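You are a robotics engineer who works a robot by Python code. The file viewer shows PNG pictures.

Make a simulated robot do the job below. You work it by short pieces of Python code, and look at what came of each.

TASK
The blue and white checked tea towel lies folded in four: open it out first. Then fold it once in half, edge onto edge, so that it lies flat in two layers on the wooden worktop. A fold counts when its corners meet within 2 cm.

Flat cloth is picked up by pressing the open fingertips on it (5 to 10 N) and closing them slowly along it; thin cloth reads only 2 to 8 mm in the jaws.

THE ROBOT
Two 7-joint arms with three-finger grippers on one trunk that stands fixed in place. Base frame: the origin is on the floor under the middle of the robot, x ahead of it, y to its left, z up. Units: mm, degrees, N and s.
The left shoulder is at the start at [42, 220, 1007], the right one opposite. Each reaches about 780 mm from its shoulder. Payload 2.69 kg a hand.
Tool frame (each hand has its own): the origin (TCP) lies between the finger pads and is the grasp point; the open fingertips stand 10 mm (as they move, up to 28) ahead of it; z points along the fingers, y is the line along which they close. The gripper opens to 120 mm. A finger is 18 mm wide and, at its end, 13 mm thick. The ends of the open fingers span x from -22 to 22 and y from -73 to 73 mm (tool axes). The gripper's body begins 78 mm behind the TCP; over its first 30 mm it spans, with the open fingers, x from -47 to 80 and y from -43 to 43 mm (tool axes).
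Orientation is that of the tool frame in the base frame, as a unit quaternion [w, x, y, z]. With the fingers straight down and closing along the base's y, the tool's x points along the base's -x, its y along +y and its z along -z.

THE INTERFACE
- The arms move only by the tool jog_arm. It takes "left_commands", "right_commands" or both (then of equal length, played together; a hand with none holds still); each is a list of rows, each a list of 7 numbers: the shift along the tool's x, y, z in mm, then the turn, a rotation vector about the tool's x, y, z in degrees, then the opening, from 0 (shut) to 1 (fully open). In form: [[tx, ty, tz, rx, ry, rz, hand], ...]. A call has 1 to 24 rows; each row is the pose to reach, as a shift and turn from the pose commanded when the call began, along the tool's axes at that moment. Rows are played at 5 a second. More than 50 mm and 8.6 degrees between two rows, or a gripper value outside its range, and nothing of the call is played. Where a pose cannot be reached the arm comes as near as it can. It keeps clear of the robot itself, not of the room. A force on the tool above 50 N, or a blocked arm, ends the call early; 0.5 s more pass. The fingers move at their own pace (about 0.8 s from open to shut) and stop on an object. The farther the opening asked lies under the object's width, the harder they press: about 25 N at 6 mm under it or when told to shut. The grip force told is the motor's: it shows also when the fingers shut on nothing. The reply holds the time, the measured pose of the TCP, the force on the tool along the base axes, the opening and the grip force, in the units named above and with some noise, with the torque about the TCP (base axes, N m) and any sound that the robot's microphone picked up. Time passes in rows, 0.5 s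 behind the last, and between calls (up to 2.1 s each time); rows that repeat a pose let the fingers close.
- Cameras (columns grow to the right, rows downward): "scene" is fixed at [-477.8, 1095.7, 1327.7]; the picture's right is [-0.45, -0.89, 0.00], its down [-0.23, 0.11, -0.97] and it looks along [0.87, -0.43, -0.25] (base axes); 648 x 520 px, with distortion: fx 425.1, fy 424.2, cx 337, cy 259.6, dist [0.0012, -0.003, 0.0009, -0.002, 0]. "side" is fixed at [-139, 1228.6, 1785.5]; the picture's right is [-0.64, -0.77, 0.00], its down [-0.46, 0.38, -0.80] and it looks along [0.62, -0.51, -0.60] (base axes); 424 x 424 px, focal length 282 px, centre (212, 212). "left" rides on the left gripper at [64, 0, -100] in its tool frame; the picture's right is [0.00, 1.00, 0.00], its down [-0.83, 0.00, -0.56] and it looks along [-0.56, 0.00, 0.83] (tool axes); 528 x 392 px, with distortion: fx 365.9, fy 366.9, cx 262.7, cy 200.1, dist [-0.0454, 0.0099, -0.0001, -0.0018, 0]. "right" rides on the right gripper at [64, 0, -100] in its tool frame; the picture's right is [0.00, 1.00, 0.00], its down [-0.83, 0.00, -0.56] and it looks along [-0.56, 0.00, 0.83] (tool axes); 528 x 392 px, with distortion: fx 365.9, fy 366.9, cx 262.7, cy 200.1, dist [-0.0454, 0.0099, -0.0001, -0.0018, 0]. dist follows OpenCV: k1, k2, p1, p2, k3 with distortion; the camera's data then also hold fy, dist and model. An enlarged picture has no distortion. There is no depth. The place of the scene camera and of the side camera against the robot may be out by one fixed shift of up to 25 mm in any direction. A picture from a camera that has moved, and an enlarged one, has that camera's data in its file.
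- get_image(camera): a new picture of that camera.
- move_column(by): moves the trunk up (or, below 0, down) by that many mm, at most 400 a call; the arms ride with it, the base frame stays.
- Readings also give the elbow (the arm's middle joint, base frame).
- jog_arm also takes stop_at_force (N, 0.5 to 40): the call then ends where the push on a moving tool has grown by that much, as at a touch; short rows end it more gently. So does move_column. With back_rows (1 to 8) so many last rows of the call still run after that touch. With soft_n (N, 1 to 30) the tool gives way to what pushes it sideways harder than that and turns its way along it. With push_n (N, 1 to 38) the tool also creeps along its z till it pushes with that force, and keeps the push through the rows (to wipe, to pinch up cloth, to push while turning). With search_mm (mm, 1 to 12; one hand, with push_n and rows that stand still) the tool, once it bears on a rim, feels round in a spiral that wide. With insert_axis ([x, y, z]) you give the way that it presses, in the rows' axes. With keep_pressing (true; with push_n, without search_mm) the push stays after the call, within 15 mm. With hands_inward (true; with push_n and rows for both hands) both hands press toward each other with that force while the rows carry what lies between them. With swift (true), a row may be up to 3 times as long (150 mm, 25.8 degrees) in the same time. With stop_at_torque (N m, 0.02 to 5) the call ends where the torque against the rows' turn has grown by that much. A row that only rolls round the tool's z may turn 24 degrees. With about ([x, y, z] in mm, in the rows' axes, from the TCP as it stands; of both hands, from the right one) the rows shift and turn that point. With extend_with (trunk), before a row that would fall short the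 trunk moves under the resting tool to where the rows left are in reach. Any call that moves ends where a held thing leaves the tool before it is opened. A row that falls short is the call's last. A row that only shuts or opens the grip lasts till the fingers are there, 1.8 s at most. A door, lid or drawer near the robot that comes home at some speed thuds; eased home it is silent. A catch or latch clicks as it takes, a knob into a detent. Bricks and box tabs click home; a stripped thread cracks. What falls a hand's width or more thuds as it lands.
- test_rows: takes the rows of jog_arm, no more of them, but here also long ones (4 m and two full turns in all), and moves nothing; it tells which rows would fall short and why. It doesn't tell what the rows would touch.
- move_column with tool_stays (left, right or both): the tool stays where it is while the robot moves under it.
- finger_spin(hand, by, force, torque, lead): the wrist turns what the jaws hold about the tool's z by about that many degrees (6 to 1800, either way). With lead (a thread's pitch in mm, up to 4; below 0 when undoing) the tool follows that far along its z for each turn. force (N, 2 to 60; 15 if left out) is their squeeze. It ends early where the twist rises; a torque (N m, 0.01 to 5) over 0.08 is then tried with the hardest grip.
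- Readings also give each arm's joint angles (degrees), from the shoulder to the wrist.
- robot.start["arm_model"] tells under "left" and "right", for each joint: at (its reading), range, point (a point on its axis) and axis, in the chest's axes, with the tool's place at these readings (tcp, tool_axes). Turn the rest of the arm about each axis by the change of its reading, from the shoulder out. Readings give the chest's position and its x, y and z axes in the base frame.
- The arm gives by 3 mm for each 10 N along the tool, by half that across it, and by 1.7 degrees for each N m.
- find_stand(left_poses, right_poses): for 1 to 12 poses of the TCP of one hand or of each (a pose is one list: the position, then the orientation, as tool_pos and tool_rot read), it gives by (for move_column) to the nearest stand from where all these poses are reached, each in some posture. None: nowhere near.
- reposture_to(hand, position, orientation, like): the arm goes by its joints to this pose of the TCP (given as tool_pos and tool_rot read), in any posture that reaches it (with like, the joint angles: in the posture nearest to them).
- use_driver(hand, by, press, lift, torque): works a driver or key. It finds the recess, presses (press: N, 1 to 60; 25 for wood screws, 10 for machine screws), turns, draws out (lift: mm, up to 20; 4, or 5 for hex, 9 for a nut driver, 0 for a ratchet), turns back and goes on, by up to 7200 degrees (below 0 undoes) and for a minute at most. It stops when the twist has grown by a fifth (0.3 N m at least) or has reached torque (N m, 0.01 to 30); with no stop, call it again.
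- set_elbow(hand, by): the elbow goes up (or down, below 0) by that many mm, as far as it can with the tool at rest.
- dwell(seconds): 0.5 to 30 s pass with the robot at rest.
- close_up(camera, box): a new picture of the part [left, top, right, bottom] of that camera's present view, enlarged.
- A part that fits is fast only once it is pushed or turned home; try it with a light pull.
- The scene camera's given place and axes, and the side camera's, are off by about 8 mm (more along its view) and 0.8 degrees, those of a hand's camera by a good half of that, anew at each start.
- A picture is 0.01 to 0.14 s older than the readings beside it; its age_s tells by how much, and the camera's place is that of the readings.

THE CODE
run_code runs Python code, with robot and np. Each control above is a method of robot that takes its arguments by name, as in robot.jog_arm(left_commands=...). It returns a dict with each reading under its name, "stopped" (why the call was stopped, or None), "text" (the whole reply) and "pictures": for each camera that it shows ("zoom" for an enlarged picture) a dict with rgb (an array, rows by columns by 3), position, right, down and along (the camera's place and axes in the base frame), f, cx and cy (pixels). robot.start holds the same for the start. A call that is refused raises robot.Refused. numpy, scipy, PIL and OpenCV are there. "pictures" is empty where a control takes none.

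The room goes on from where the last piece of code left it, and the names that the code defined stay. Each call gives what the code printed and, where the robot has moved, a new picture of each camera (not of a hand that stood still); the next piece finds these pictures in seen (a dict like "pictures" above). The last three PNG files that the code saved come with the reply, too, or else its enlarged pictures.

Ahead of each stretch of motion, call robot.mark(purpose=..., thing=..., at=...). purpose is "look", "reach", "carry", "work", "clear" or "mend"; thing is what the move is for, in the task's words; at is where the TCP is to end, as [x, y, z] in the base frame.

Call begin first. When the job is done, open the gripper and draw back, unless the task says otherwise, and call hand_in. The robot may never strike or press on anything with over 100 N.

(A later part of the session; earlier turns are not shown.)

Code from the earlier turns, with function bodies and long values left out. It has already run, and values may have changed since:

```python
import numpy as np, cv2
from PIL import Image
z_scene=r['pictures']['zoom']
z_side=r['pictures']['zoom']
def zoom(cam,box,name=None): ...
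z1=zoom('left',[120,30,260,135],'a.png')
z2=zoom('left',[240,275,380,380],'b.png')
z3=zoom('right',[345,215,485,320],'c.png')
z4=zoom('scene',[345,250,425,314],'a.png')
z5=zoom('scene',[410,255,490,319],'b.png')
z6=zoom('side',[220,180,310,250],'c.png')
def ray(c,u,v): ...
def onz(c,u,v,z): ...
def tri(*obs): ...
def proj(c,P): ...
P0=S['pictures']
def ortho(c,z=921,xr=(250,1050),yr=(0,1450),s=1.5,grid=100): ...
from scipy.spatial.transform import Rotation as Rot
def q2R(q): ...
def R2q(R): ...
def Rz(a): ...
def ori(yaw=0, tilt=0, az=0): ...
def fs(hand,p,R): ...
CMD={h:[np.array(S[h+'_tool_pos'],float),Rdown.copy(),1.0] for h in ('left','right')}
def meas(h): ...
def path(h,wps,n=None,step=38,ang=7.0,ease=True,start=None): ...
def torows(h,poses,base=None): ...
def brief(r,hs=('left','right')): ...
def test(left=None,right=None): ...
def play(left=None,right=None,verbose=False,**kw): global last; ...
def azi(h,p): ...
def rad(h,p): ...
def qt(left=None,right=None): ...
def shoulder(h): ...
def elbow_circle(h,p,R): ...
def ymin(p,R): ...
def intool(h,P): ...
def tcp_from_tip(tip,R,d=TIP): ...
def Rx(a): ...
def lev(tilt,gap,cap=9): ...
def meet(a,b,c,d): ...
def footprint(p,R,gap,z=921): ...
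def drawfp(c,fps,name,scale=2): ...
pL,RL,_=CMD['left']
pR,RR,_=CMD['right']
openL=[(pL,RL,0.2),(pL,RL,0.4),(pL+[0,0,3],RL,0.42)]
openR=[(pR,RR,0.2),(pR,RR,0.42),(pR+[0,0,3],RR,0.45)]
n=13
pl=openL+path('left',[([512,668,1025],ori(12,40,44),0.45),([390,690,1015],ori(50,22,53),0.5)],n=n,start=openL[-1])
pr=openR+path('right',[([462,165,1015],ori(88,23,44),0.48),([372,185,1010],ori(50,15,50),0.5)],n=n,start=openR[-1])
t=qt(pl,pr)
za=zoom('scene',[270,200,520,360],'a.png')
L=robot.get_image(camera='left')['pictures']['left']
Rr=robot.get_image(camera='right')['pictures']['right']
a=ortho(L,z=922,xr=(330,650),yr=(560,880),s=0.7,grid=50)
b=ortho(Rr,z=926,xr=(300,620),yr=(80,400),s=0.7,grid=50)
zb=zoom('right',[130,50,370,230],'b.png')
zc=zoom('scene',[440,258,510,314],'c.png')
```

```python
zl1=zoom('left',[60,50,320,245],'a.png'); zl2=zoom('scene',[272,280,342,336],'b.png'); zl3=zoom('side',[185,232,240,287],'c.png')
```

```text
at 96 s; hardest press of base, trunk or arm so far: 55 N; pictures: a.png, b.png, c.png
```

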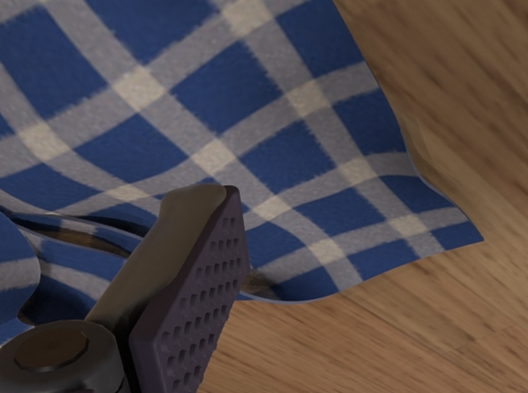

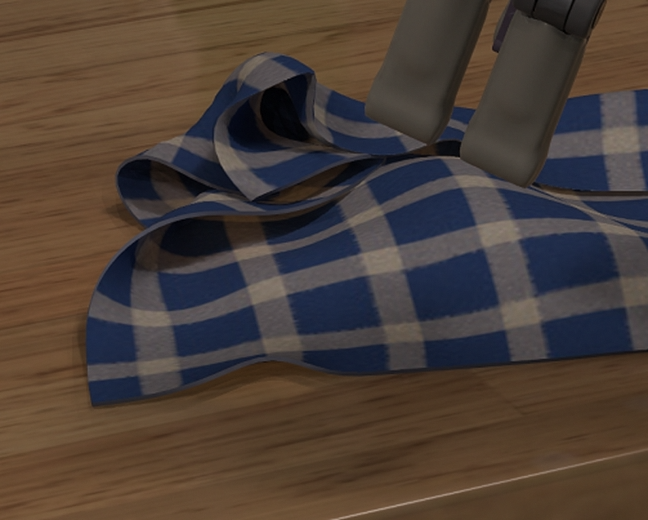

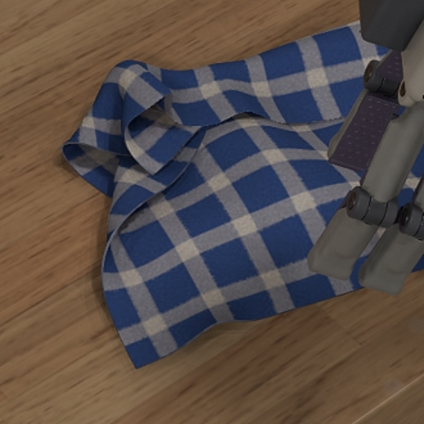

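```python
from scipy.optimize import least_squares
P1=onz(z1,255,79,920.5); P2=(onz(z3,93,163,921)); P3=onz(L,298,167,920.5); P5=onz(z2,307,262,926)
tc=meet(onz(P0['right'],369,156,919),onz(P0['right'],450,156,919),onz(P0['right'],362,200,919),onz(P0['right'],325,385,919)); print(P1,P2,P3,P5,tc)
obs={'scene':[(z5,281,382,P1),(z5,559,215,P2),(zl2,92,404,P3),(z4,55,232,P5),(z_scene,614,347,np.array([342,123,919.]))],
     'side':[(z6,335,334,P1),(z6,391,204,P2),(zl3,135,368,P3),(z6,24,225,P5),(z_side,390,265,np.array([342,123,919.]))]}
COR={}
def corrected(c,x):
    d=dict(c); Rm=Rot.from_rotvec(np.radians(x[3:])).as_matrix()
    d['position']=np.array(c['position'])+x[:3]
    for k in ('right','down','along'): d[k]=Rm@np.array(c[k])
    return d
for cam in obs:
    def res(x):
        o=[]
        for c,u,v,P in obs[cam]:
            oo,d=ray(corrected(c,x),u,v); o+=list(np.cross(d,P-oo)/2.5)
        return np.r_[o,x[:3]/14,x[3:]/0.6]
    s=least_squares(res,np.zeros(6)); COR[cam]=s.x; print(cam,s.x.round(2),(np.linalg.norm(res(s.x)[:-6].reshape(-1,3),axis=1)*2.5).round(1))
def zoomc(cam,box,name=None):
    z=zoom(cam,box,name); return corrected(z,COR[cam]) if cam in COR else z
sc=corrected(zc,COR['scene'])
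print('c3 tip',tri((zb,132,95),(sc,356,254)))
print('edge pt',tri((zb,375,124),(sc,232,397)))
for uv in ((250,103),(375,124),(480,153)): print(onz(zb,*uv,924).round())
```

```text
[364.43030003 360.01400749 920.5       ] [447.16277039 143.77379943 921.        ] [436.10086474 786.88273704 920.5       ] [673.37755241 474.01434127 926.        ] [342.06968909 126.80958014 919.        ]
scene [ 1.24 -0.37 -4.2   0.82 -0.69 -0.21] [5.9 2.2 4.3 4.8 4.2]
side [  3.13 -14.79 -10.23   0.06  -0.25   0.1 ] [6.8 3.2 5.9 4.3 2.5]
c3 tip (array([415.1, 177.5, 922.9]), [2.2, 2.2])
edge pt (array([390.5, 245.2, 890.6]), [7.2, 7.2])
[392. 195. 924.]
[373. 219. 924.]
[357. 243. 924.]
at 96 s; hardest press of base, trunk or arm so far: 55 N; pictures: none, as the robot has not moved
```

```python
print('crest',tri((zb,40,170),(sc,330,212)))
for az in (60,70,80):
  for tilt in (10,12,14,16,18,20,22):
    R3=ori(-72,tilt,az); c3=np.array([420,212,921.]); t0=tcp_from_tip(c3,R3)
    pr=path('right',[(t0-55*R3[:,2],R3,0.38)])
    t=qt(None,pr+[(t0,R3,0.38)])
    if 'every' in t: break
  tips=[t0+R3@np.array([x,y,20]) for x,y in ((9,-23),(-9,-23),(9,-36),(-9,-36),(22,23),(-22,23))]
  print(az,tilt,len(pr),t[:80],np.round([q[2] for q in tips],1))
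R3=ori(-72,16,70); t0=tcp_from_tip(c3,R3)
drawfp(zb,footprint(t0,R3,46,924),'a.png',scale=1.5); drawfp(sc,footprint(t0,R3,46,924),'b.png',scale=1.2)
```

```text
crest (array([438.1, 171.2, 932.9]), [1.8, 1.8])
60 18 20 every row is in reach [917.6 913.9 914.6 910.9 930.8 921.7]
70 18 20 every row is in reach [918.8 914.4 916.3 912.  930.7 920. ]
80 18 20 every row is in reach [920.1 915.2 918.2 913.3 930.3 918.3]
at 96 s; hardest press of base, trunk or arm so far: 55 N; pictures: scene, side, a.png, b.png
```

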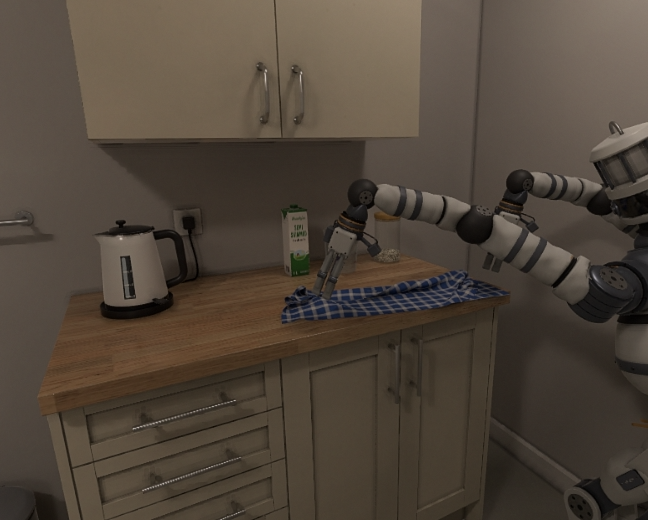

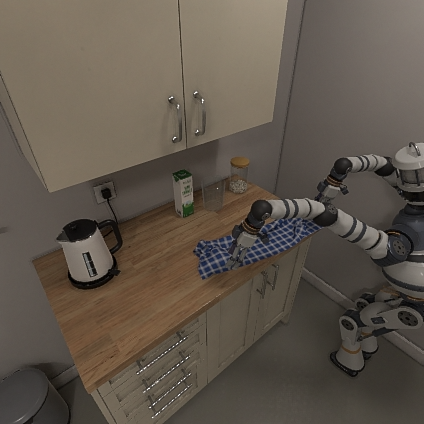

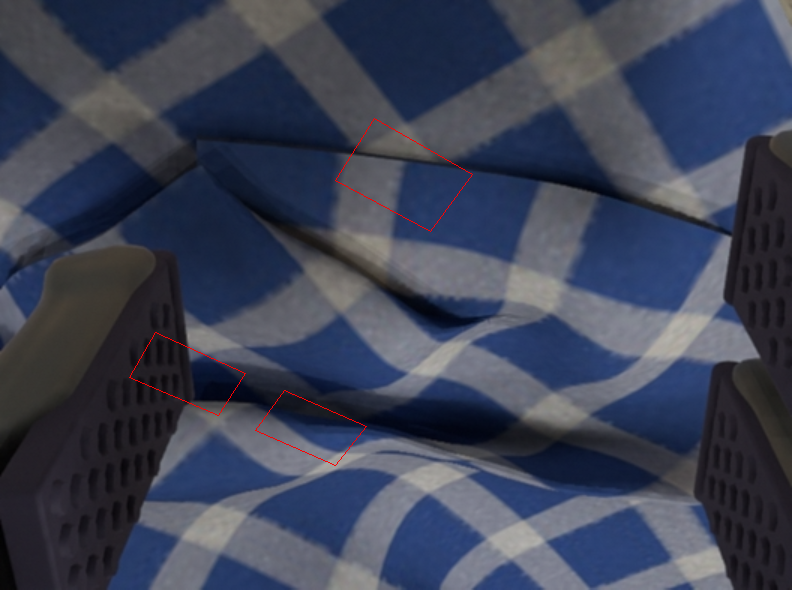

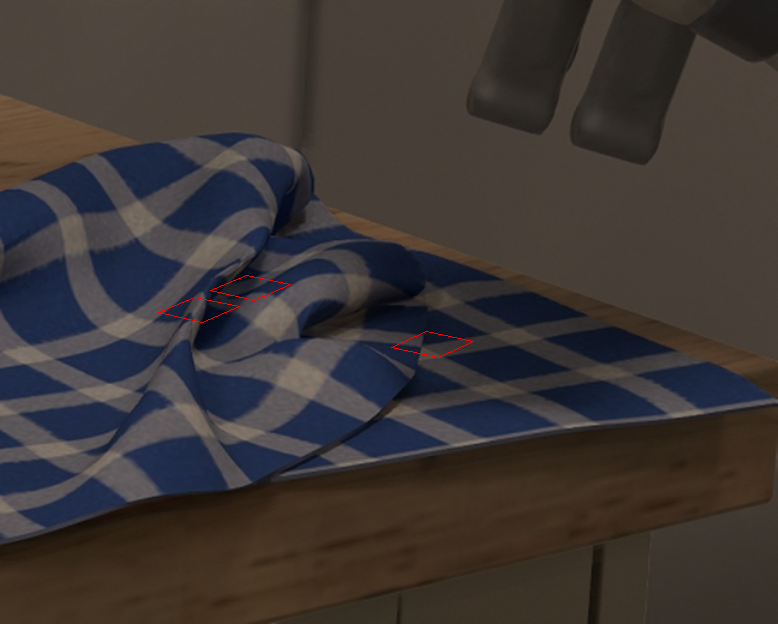

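```python
c3=np.array([423,214,928.])
for tilt in (18,19,20):
    R3=ori(-70,tilt,82); t0=tcp_from_tip(c3,R3)
    pr=path('right',[(t0-45*R3[:,2],R3,0.36)],ang=7.6)
    t=qt(None,pr+[(t0,R3,0.36)]); print(tilt,t[:100])
    if 'every' in t: break
assert 'every' in t
robot.mark(purpose='reach',thing='tea towel, right corner of the top flap',at=[float(x) for x in t0])
r=play(None,pr)
Rr=robot.get_image(camera='right')['pictures']['right']
drawfp(Rr,footprint(*meas('right'),43,924),'a.png'); sc=zoomc('scene',[440,258,510,314],'b.png')
```

```text
18 right hand would fall short: row 19 (row 19: the arm would meet the robot's body; short by 22.0 mm a
19 every row is in reach
t 100.2 stopped: None
  right [420.1, 191.7, 987.6] [-0.074, 0.567, 0.807, 0.146] F [0.1, 0.6, 0.2] gap 43.7 grip 0.0 
    J [143.4, -17.6, 80.3, 46.7, -49.2, -79.3, 133.8] elb [274.2, -108.1, 1147.0]
at 100 s; hardest press of base, trunk or arm so far: 55 N; pictures: scene, right, left, side, a.png, b.png
```

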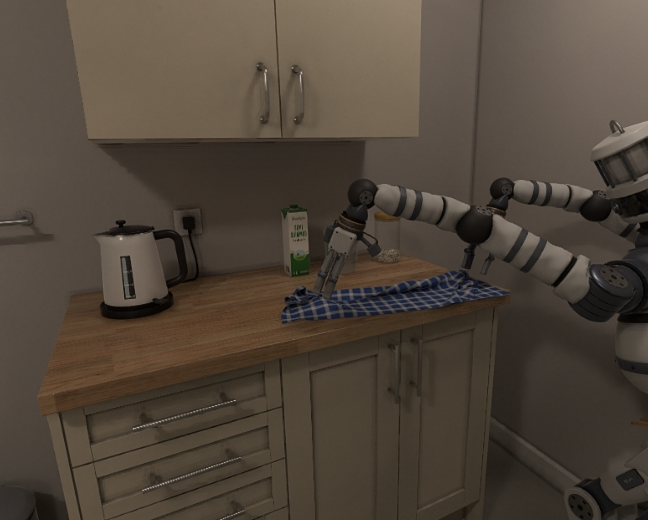

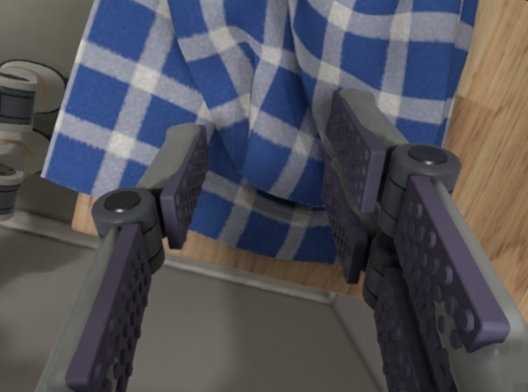

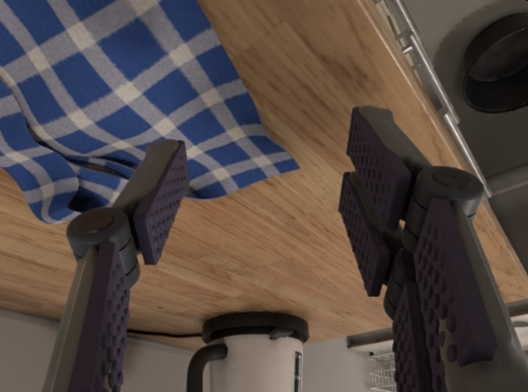

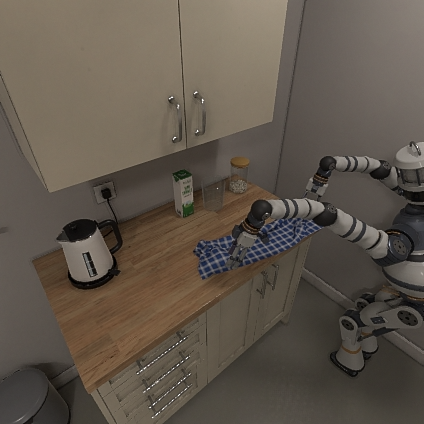

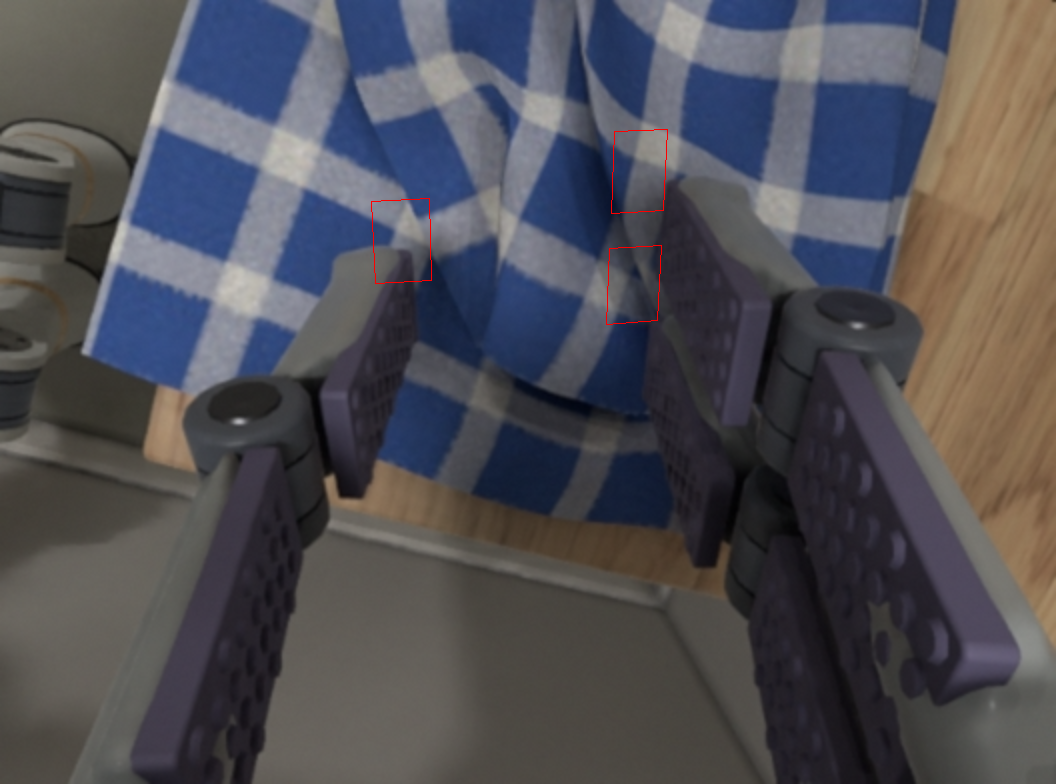

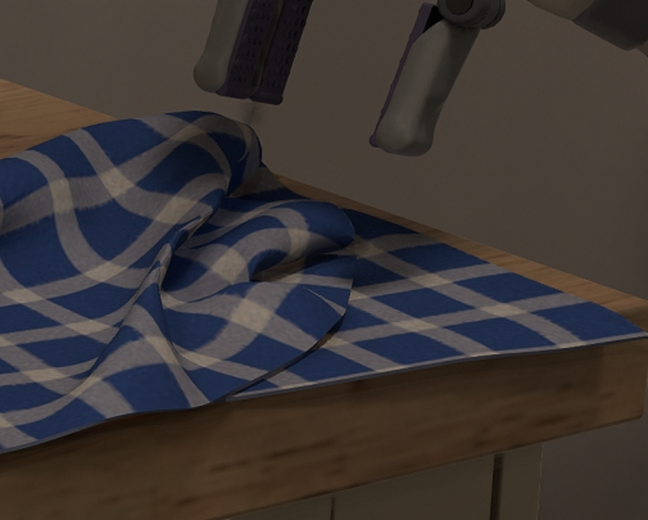

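```python
p,R=meas('right'); tip=p+R[:,2]*(926-p[2])/R[2,2]; c3=tip+R[:,1]*5+R[:,0]*5; c3[2]=926; print(c3)
for tilt in (19,20,21,22):
    R3=ori(-70,tilt,84); t0=tcp_from_tip(c3,R3)
    pr=[(t0-d*R3[:,2],R3,0.285) for d in (36,24,16,11,8,5,2,-1,-4)]
    t=qt(None,pr); print(tilt,t[:100])
    if 'every' in t: break
assert 'every' in t
r=play(None,pr,stop_at_force=2.5); print(r['right_torque'])
za=zoom('right',[150,40,390,220],'a.png'); sc=zoomc('scene',[440,258,510,314],'b.png')
```

```text
[426.06097503 218.54983485 926.        ]
19 right hand would fall short: row 2, 3, 4, 5, 6, 7, 8, 9 (row 2: the arm would meet the robot's body;
20 every row is in reach
t 103.6 stopped: stopped in row 9 (right hand): the force on the tool changed by as much as was asked; the commanded pose now lies on the row's line, as far along as the tool got
  right [424.9, 210.9, 946.4] [-0.083, 0.566, 0.806, 0.151] F [0.1, 0.1, 1.5] gap 34.2 grip 0.1 
    J [133.2, -19.5, 89.1, 46.0, -64.0, -79.2, 136.7] elb [286.4, -93.7, 1106.7]
[0.0, 0.01, 0.0]
at 104 s; hardest press of base, trunk or arm so far: 55 N; pictures: scene, right, side, a.png, b.png
```

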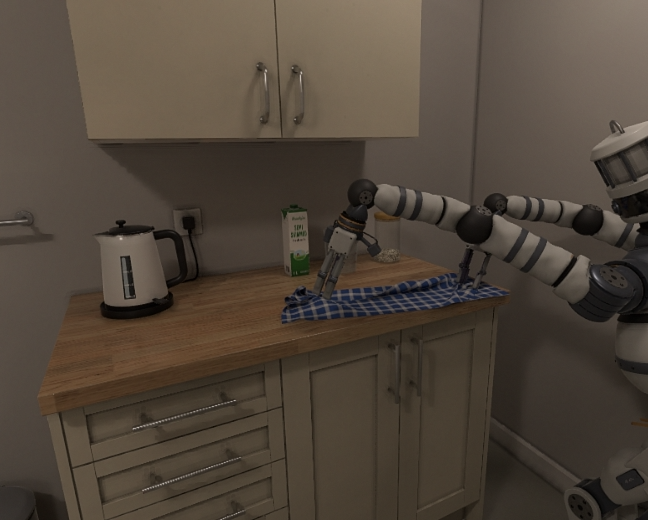

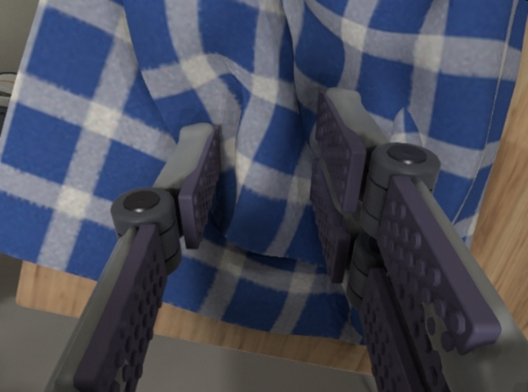

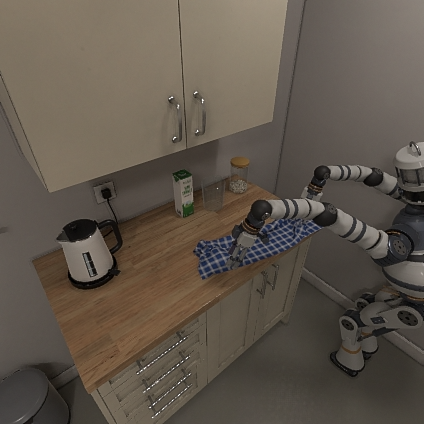

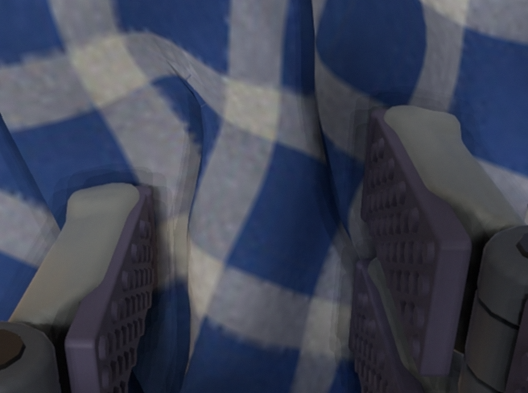

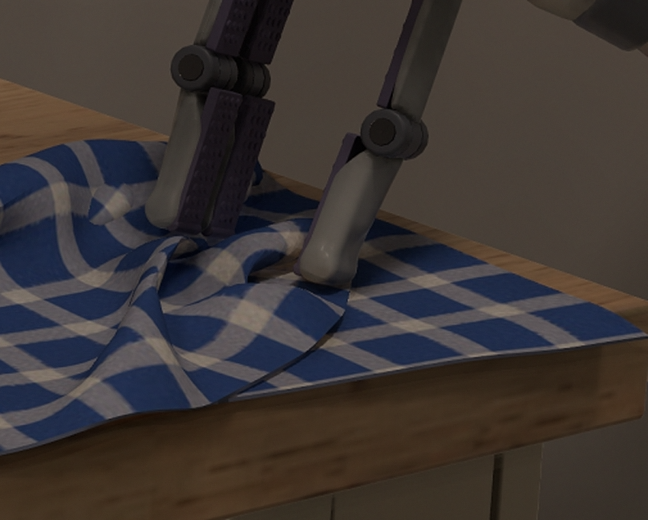

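```python
p0,R0,_=CMD['right']
robot.mark(purpose='work',thing='tea towel: pinch the right corner of the top flap',at=[float(x) for x in p0])
gs=[0.285,0.285,0.24,0.195,0.15,0.105,0.06,0,0,0]
r=play(None,[(p0,R0,x) for x in gs],push_n=5); print(r['right_torque'])
za=zoom('right',[170,60,370,210],'a.png'); sc=zoomc('scene',[440,258,510,314],'b.png')
```

```text
t 116.6 stopped: None
  right [424.9, 213.0, 942.7] [-0.083, 0.566, 0.806, 0.153] F [1.2, 1.0, 5.4] gap 2.3 grip 23.7 
    J [133.0, -19.6, 88.6, 46.1, -63.8, -78.5, 136.8] elb [289.3, -95.9, 1103.2]
[-0.02, -0.08, 0.03]
at 117 s; hardest press of base, trunk or arm so far: 55 N; pictures: scene, right, side, a.png, b.png
```

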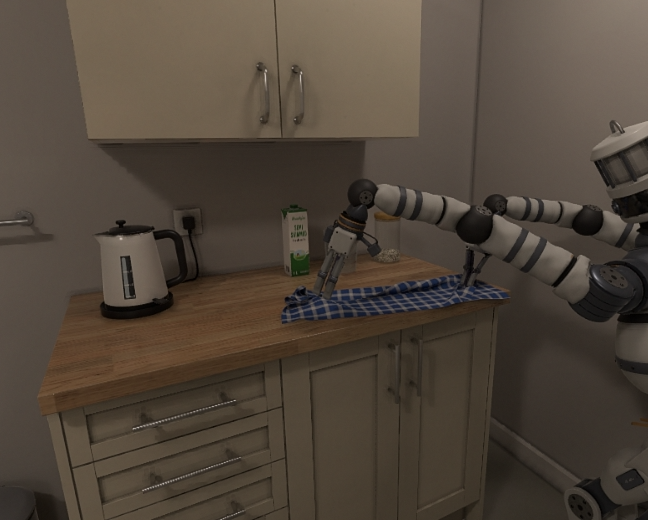

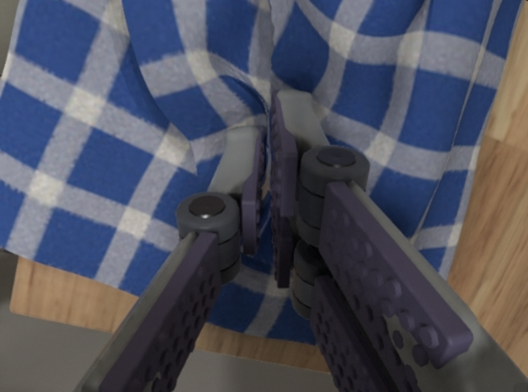

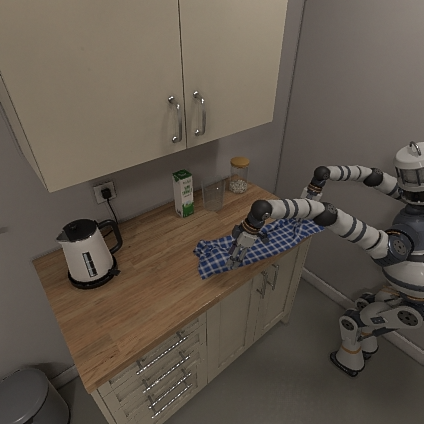

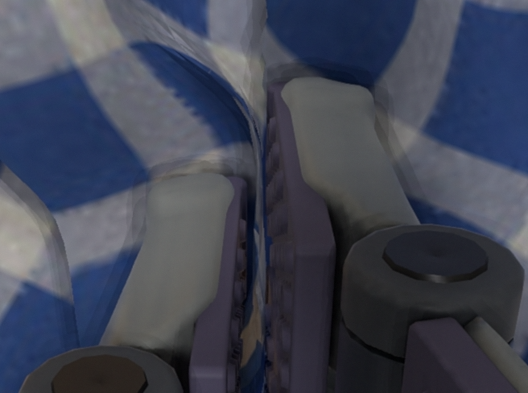

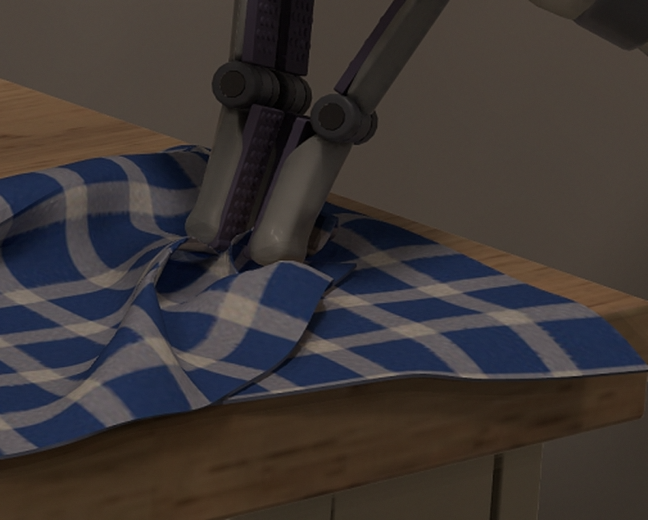

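```python
pr=path('right',[([422,204,975],ori(-70,20,84),0),([415,140,1010],ori(-70,14,75),0)],n=8)
t=qt(None,pr); print(t); assert 'every' in t
robot.mark(purpose='work',thing='tea towel: draw the top flap edge toward the right',at=[415.,140.,1010.])
r=play(None,pr)
za=zoom('right',[150,40,390,220],'a.png'); sc=zoomc('scene',[425,235,525,315],'b.png')
```

```text
right hand would fall short: row 1 (row 1: the arm would meet the robot's body; short by 7.0 mm and 0.0 degrees; another posture of the arm reaches the last pose; with extend_with the robot looks for a place from which the rows are in reach)
Traceback (most recent call last):
  File "code48", line 3, in <module>
    t=qt(None,pr); print(t); assert 'every' in t
                                    ^^^^^^^^^^^^
AssertionError
at 117 s; hardest press of base, trunk or arm so far: 55 N; pictures: scene, side
```

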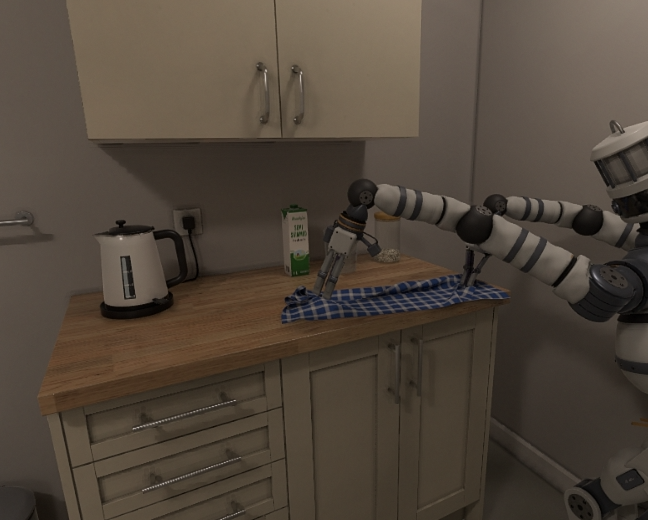

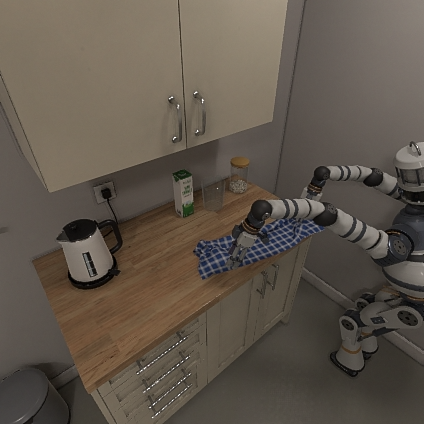

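```python
pr=path('right',[([422,202,972],ori(-70,25,82),0),([415,140,1010],ori(-70,18,72),0)],n=7,ease=False)
t=qt(None,pr); print(t); assert 'every' in t
robot.mark(purpose='work',thing='tea towel: draw the top flap edge toward the right',at=[415.,140.,1010.])
r=play(None,pr)
za=zoom('right',[150,40,390,220],'a.png'); sc=zoomc('scene',[425,235,525,315],'b.png')
```

```text
every row is in reach
t 118.5 stopped: None
  right [415.5, 140.2, 1009.2] [-0.049, 0.566, 0.809, 0.15] F [0.1, -0.3, -0.2] gap 2.3 grip 23.8 
    J [141.6, -4.9, 91.0, 64.1, -61.9, -82.9, 142.0] elb [289.0, -168.3, 1151.5]
at 119 s; hardest press of base, trunk or arm so far: 55 N; pictures: scene, right, side, a.png, b.png
```

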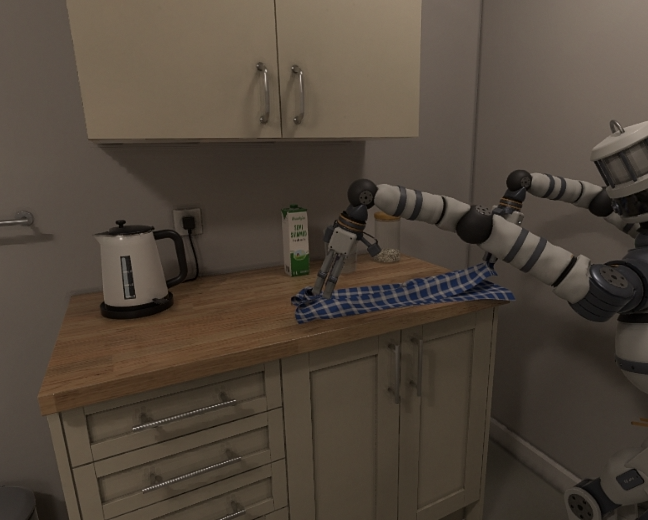

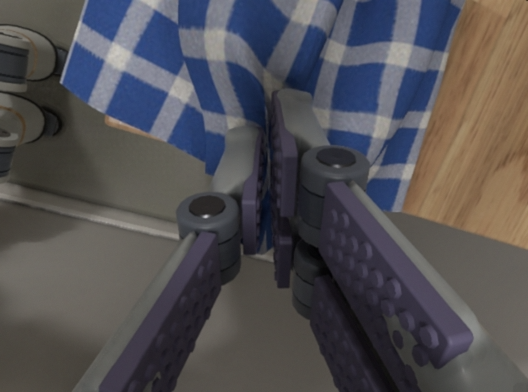

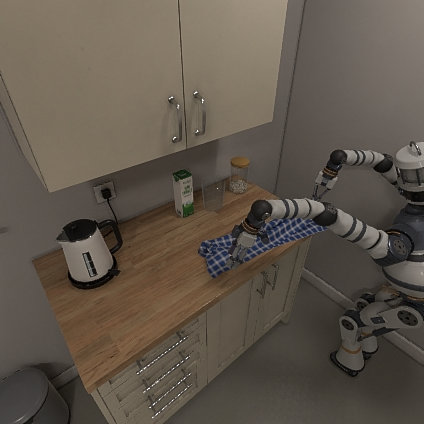

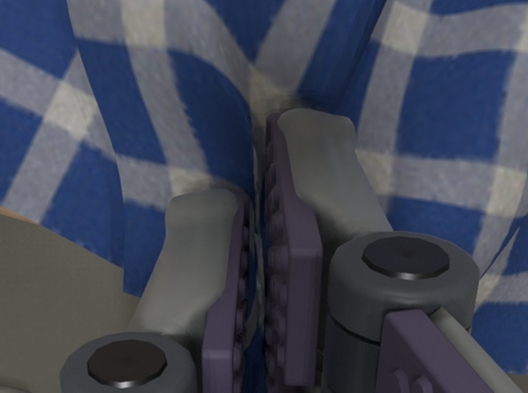

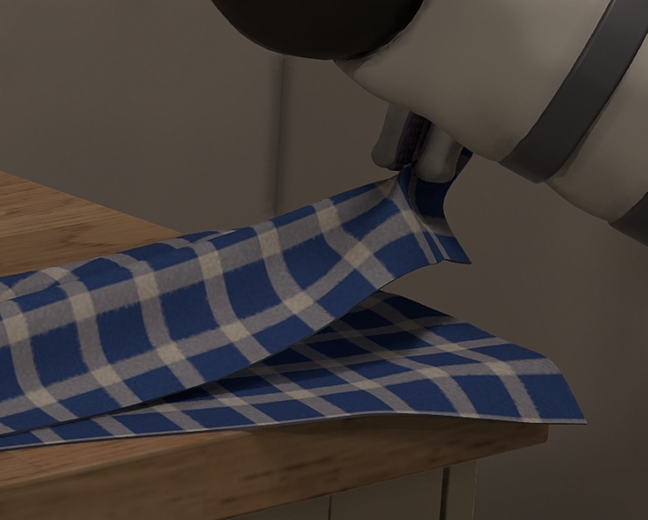

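```python
zl1=zoom('left',[140,10,400,205],'a.png'); zl2=zoomc('scene',[280,280,350,336],'b.png'); zl3=zoomc('side',[192,230,247,285],'c.png')
L=robot.get_image(camera='left')['pictures']['left']; Image.fromarray(np.hstack([ortho(L,z=922,xr=(330,650),yr=(560,880),s=0.7,grid=50)[:392],L['rgb']])).save('a.png')
```

```text
at 119 s; hardest press of base, trunk or arm so far: 55 N; pictures: b.png, c.png, a.png
```

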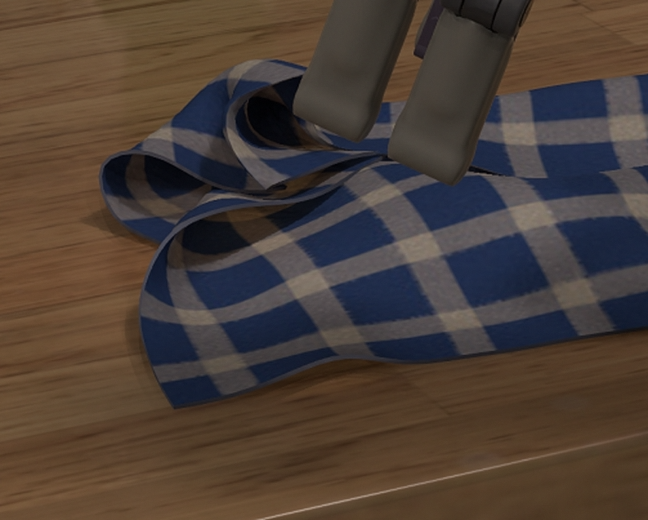

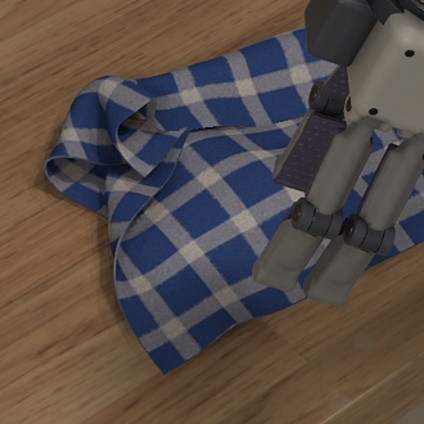

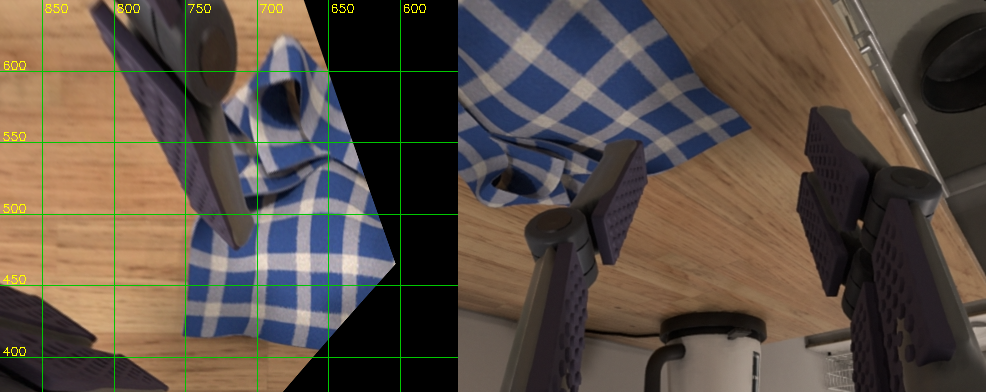

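```python
pl=path('left',[([438,600,985],ori(135,5,44),0.42)])
pr=path('right',[([425,28,1000],ori(-70,3,60),0)],n=len(pl))
t=qt(pl+[(np.array([440,600,940.]),ori(135,5,44),0.42)],pr+pr[-1:]); print(len(pl),t,min(ymin(p,R) for p,R,g in pr)); assert 'every' in t
robot.mark(purpose='reach',thing='tea towel, left corner of the top flap',at=[440.,600.,940.])
r=play(pl,pr)
L=robot.get_image(camera='left')['pictures']['left']
drawfp(L,footprint(*meas('left'),50,921),'a.png'); zl2=zoomc('scene',[300,270,380,334],'b.png')
```

```text
15 every row is in reach -213.44108115395068
t 122.6 stopped: None
  left [435.6, 601.1, 987.3] [-0.046, 0.915, -0.4, 0.014] F [-0.2, -0.8, -0.3] gap 50.1 grip 0.1 
    J [141.4, 34.5, -82.1, 12.3, 60.6, -102.3, 83.0] elb [240.1, 408.4, 1110.2]
  right [425.6, 27.1, 998.5] [-0.003, 0.575, 0.818, 0.026] F [0.4, -0.6, -0.8] gap 2.3 grip 23.7 
    J [143.7, 4.3, 87.2, 68.9, -60.7, -97.6, 136.8] elb [292.1, -213.1, 1157.2]
at 123 s; hardest press of base, trunk or arm so far: 55 N; pictures: scene, right, left, side, a.png, b.png
```

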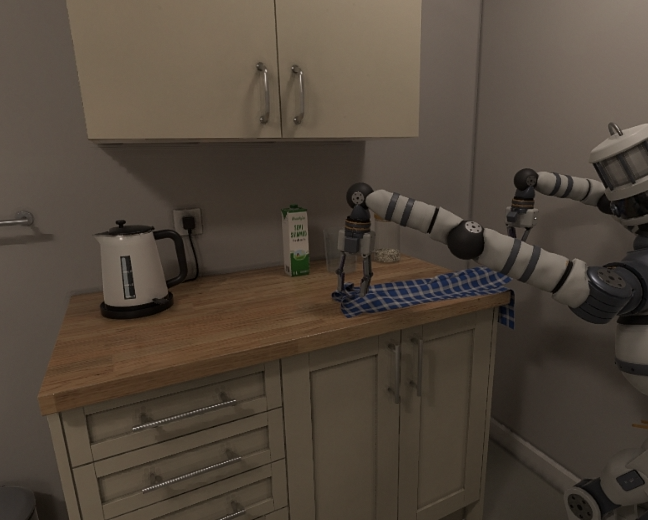

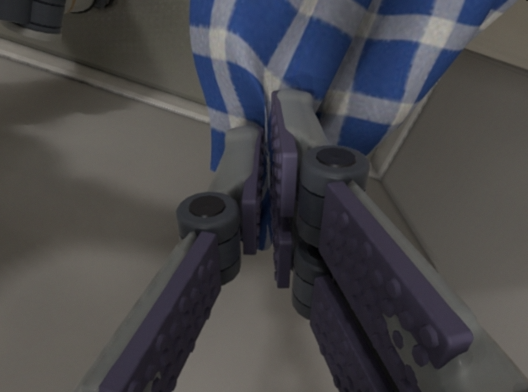

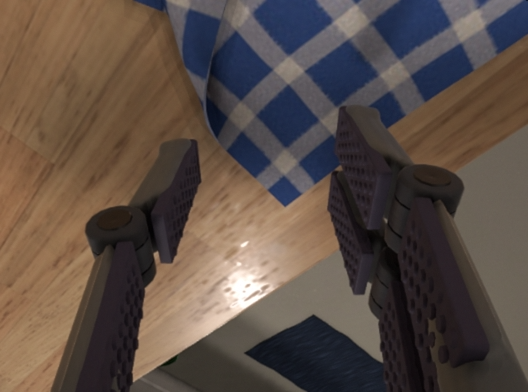

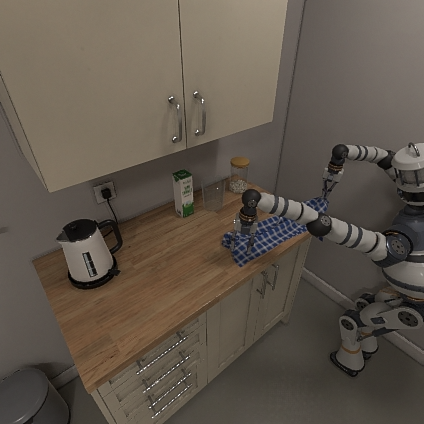

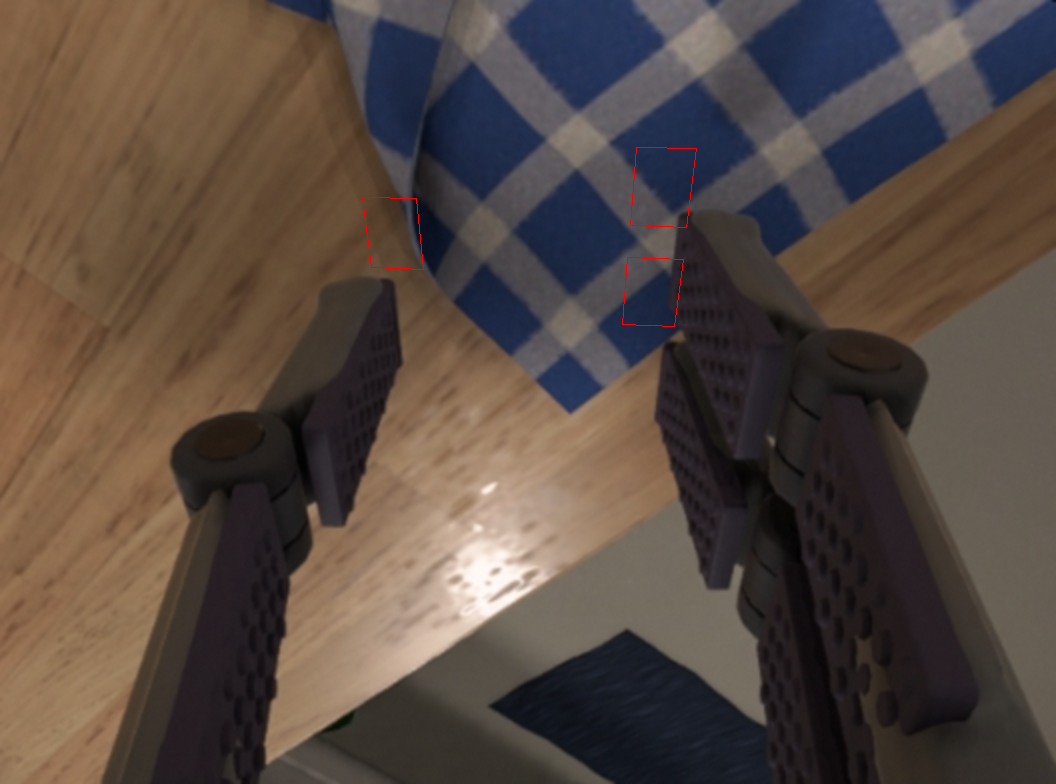

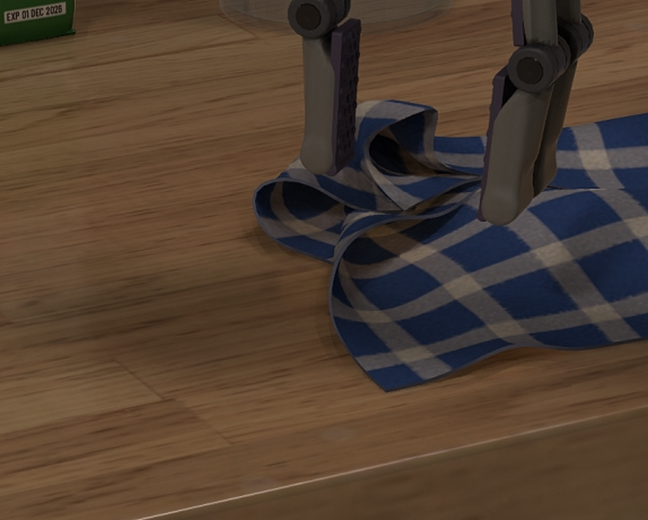

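```python
p,R=meas('left'); tip=p+R[:,2]*(921-p[2])/R[2,2]; c4=tip+R[:,1]*13.5+R[:,0]*9; c4[2]=920; print(c4,rad('left',c4))
for tilt in (0,1,2,3):
    R4=ori(135,tilt,44); t0=tcp_from_tip(c4,R4)
    pl=[(t0+[0,0,30],ori(135,max(tilt,3),44),0.42),(t0+[0,0,18],ori(135,max(tilt,2),44),0.42),(t0+[0,0,11],ori(135,max(tilt,1),44),0.42)]+[(t0+[0,0,d],R4,0.42) for d in (7,4,1,-2,-5)]
    t=qt(pl); print(tilt,t[:100])
    if 'every' in t: break
assert 'every' in t
r=play(pl,stop_at_force=3); print(r['left_torque'])
za=zoom('left',[150,40,390,220],'a.png'); zl2=zoomc('scene',[315,275,385,331],'b.png')
```

```text
[436.00556079 590.2398242  920.        ] 540.6643222552736
0 every row is in reach
t 125.8 stopped: stopped in row 8 (left hand): the force on the tool changed by as much as was asked; the commanded pose now lies on the row's line, as far along as the tool got
  left [432.3, 591.5, 941.2] [-0.006, 0.916, -0.401, -0.002] F [0.2, -1.1, 0.5] gap 50.1 grip 0.1 
    J [137.6, 29.2, -79.0, 25.8, 59.4, -99.2, 77.1] elb [262.1, 388.6, 1103.0]
[-0.02, -0.01, 0.02]
at 126 s; hardest press of base, trunk or arm so far: 55 N; pictures: scene, left, side, a.png, b.png
```

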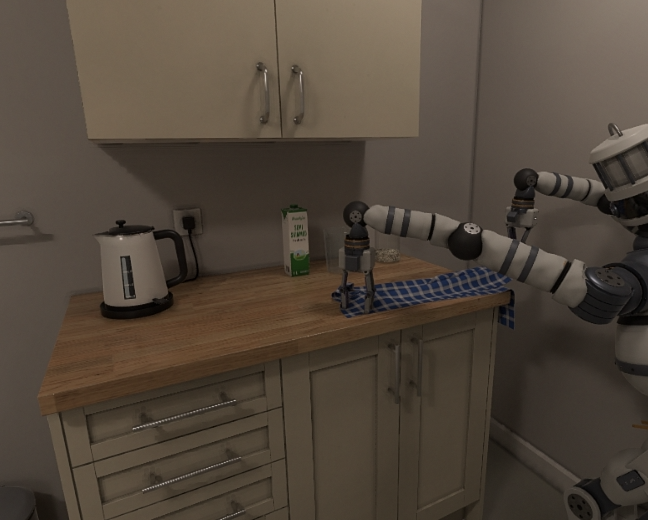

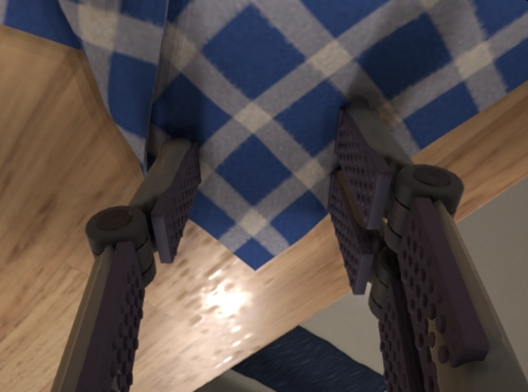

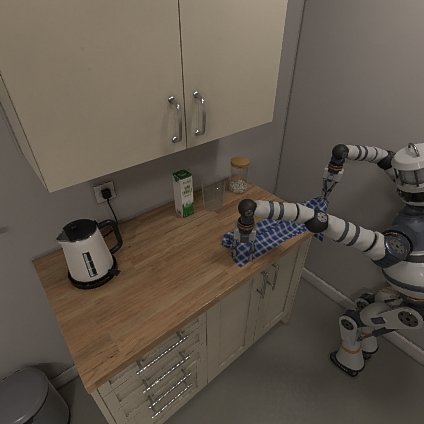

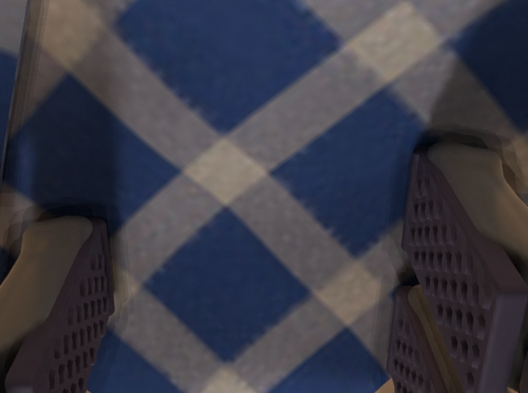

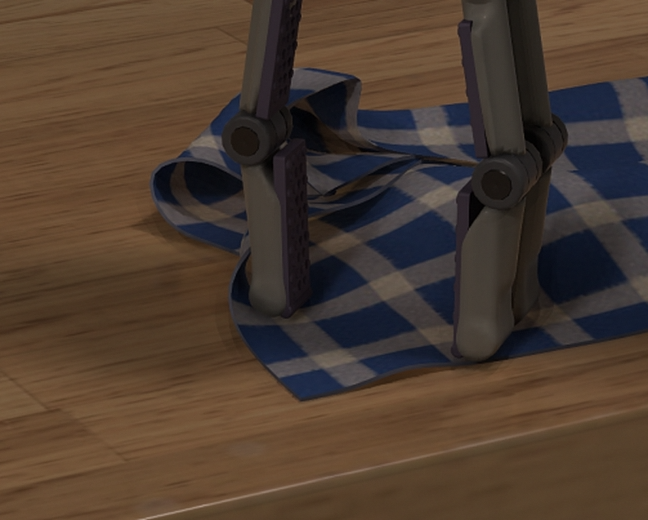

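```python
p0,R0,_=CMD['left']
robot.mark(purpose='work',thing='tea towel: pinch the left corner of the top flap',at=[float(x) for x in p0])
gs=[0.42,0.42,0.37,0.32,0.27,0.22,0.17,0.12,0.07,0,0,0]
r=play([(p0,R0,x) for x in gs],push_n=6); print(r['left_torque'])
za=zoom('left',[170,70,370,220],'a.png'); zl2=zoomc('scene',[315,275,385,331],'b.png')
```

```text
t 131.6 stopped: None
  left [433.8, 591.0, 938.8] [-0.006, 0.915, -0.403, -0.005] F [-1.2, -1.3, 5.4] gap 2.7 grip 24.8 
    J [137.3, 29.2, -78.7, 25.6, 58.9, -99.1, 77.2] elb [264.4, 385.2, 1099.2]
[-0.02, 0.04, 0.0]
at 132 s; hardest press of base, trunk or arm so far: 55 N; pictures: scene, left, side, a.png, b.png
```

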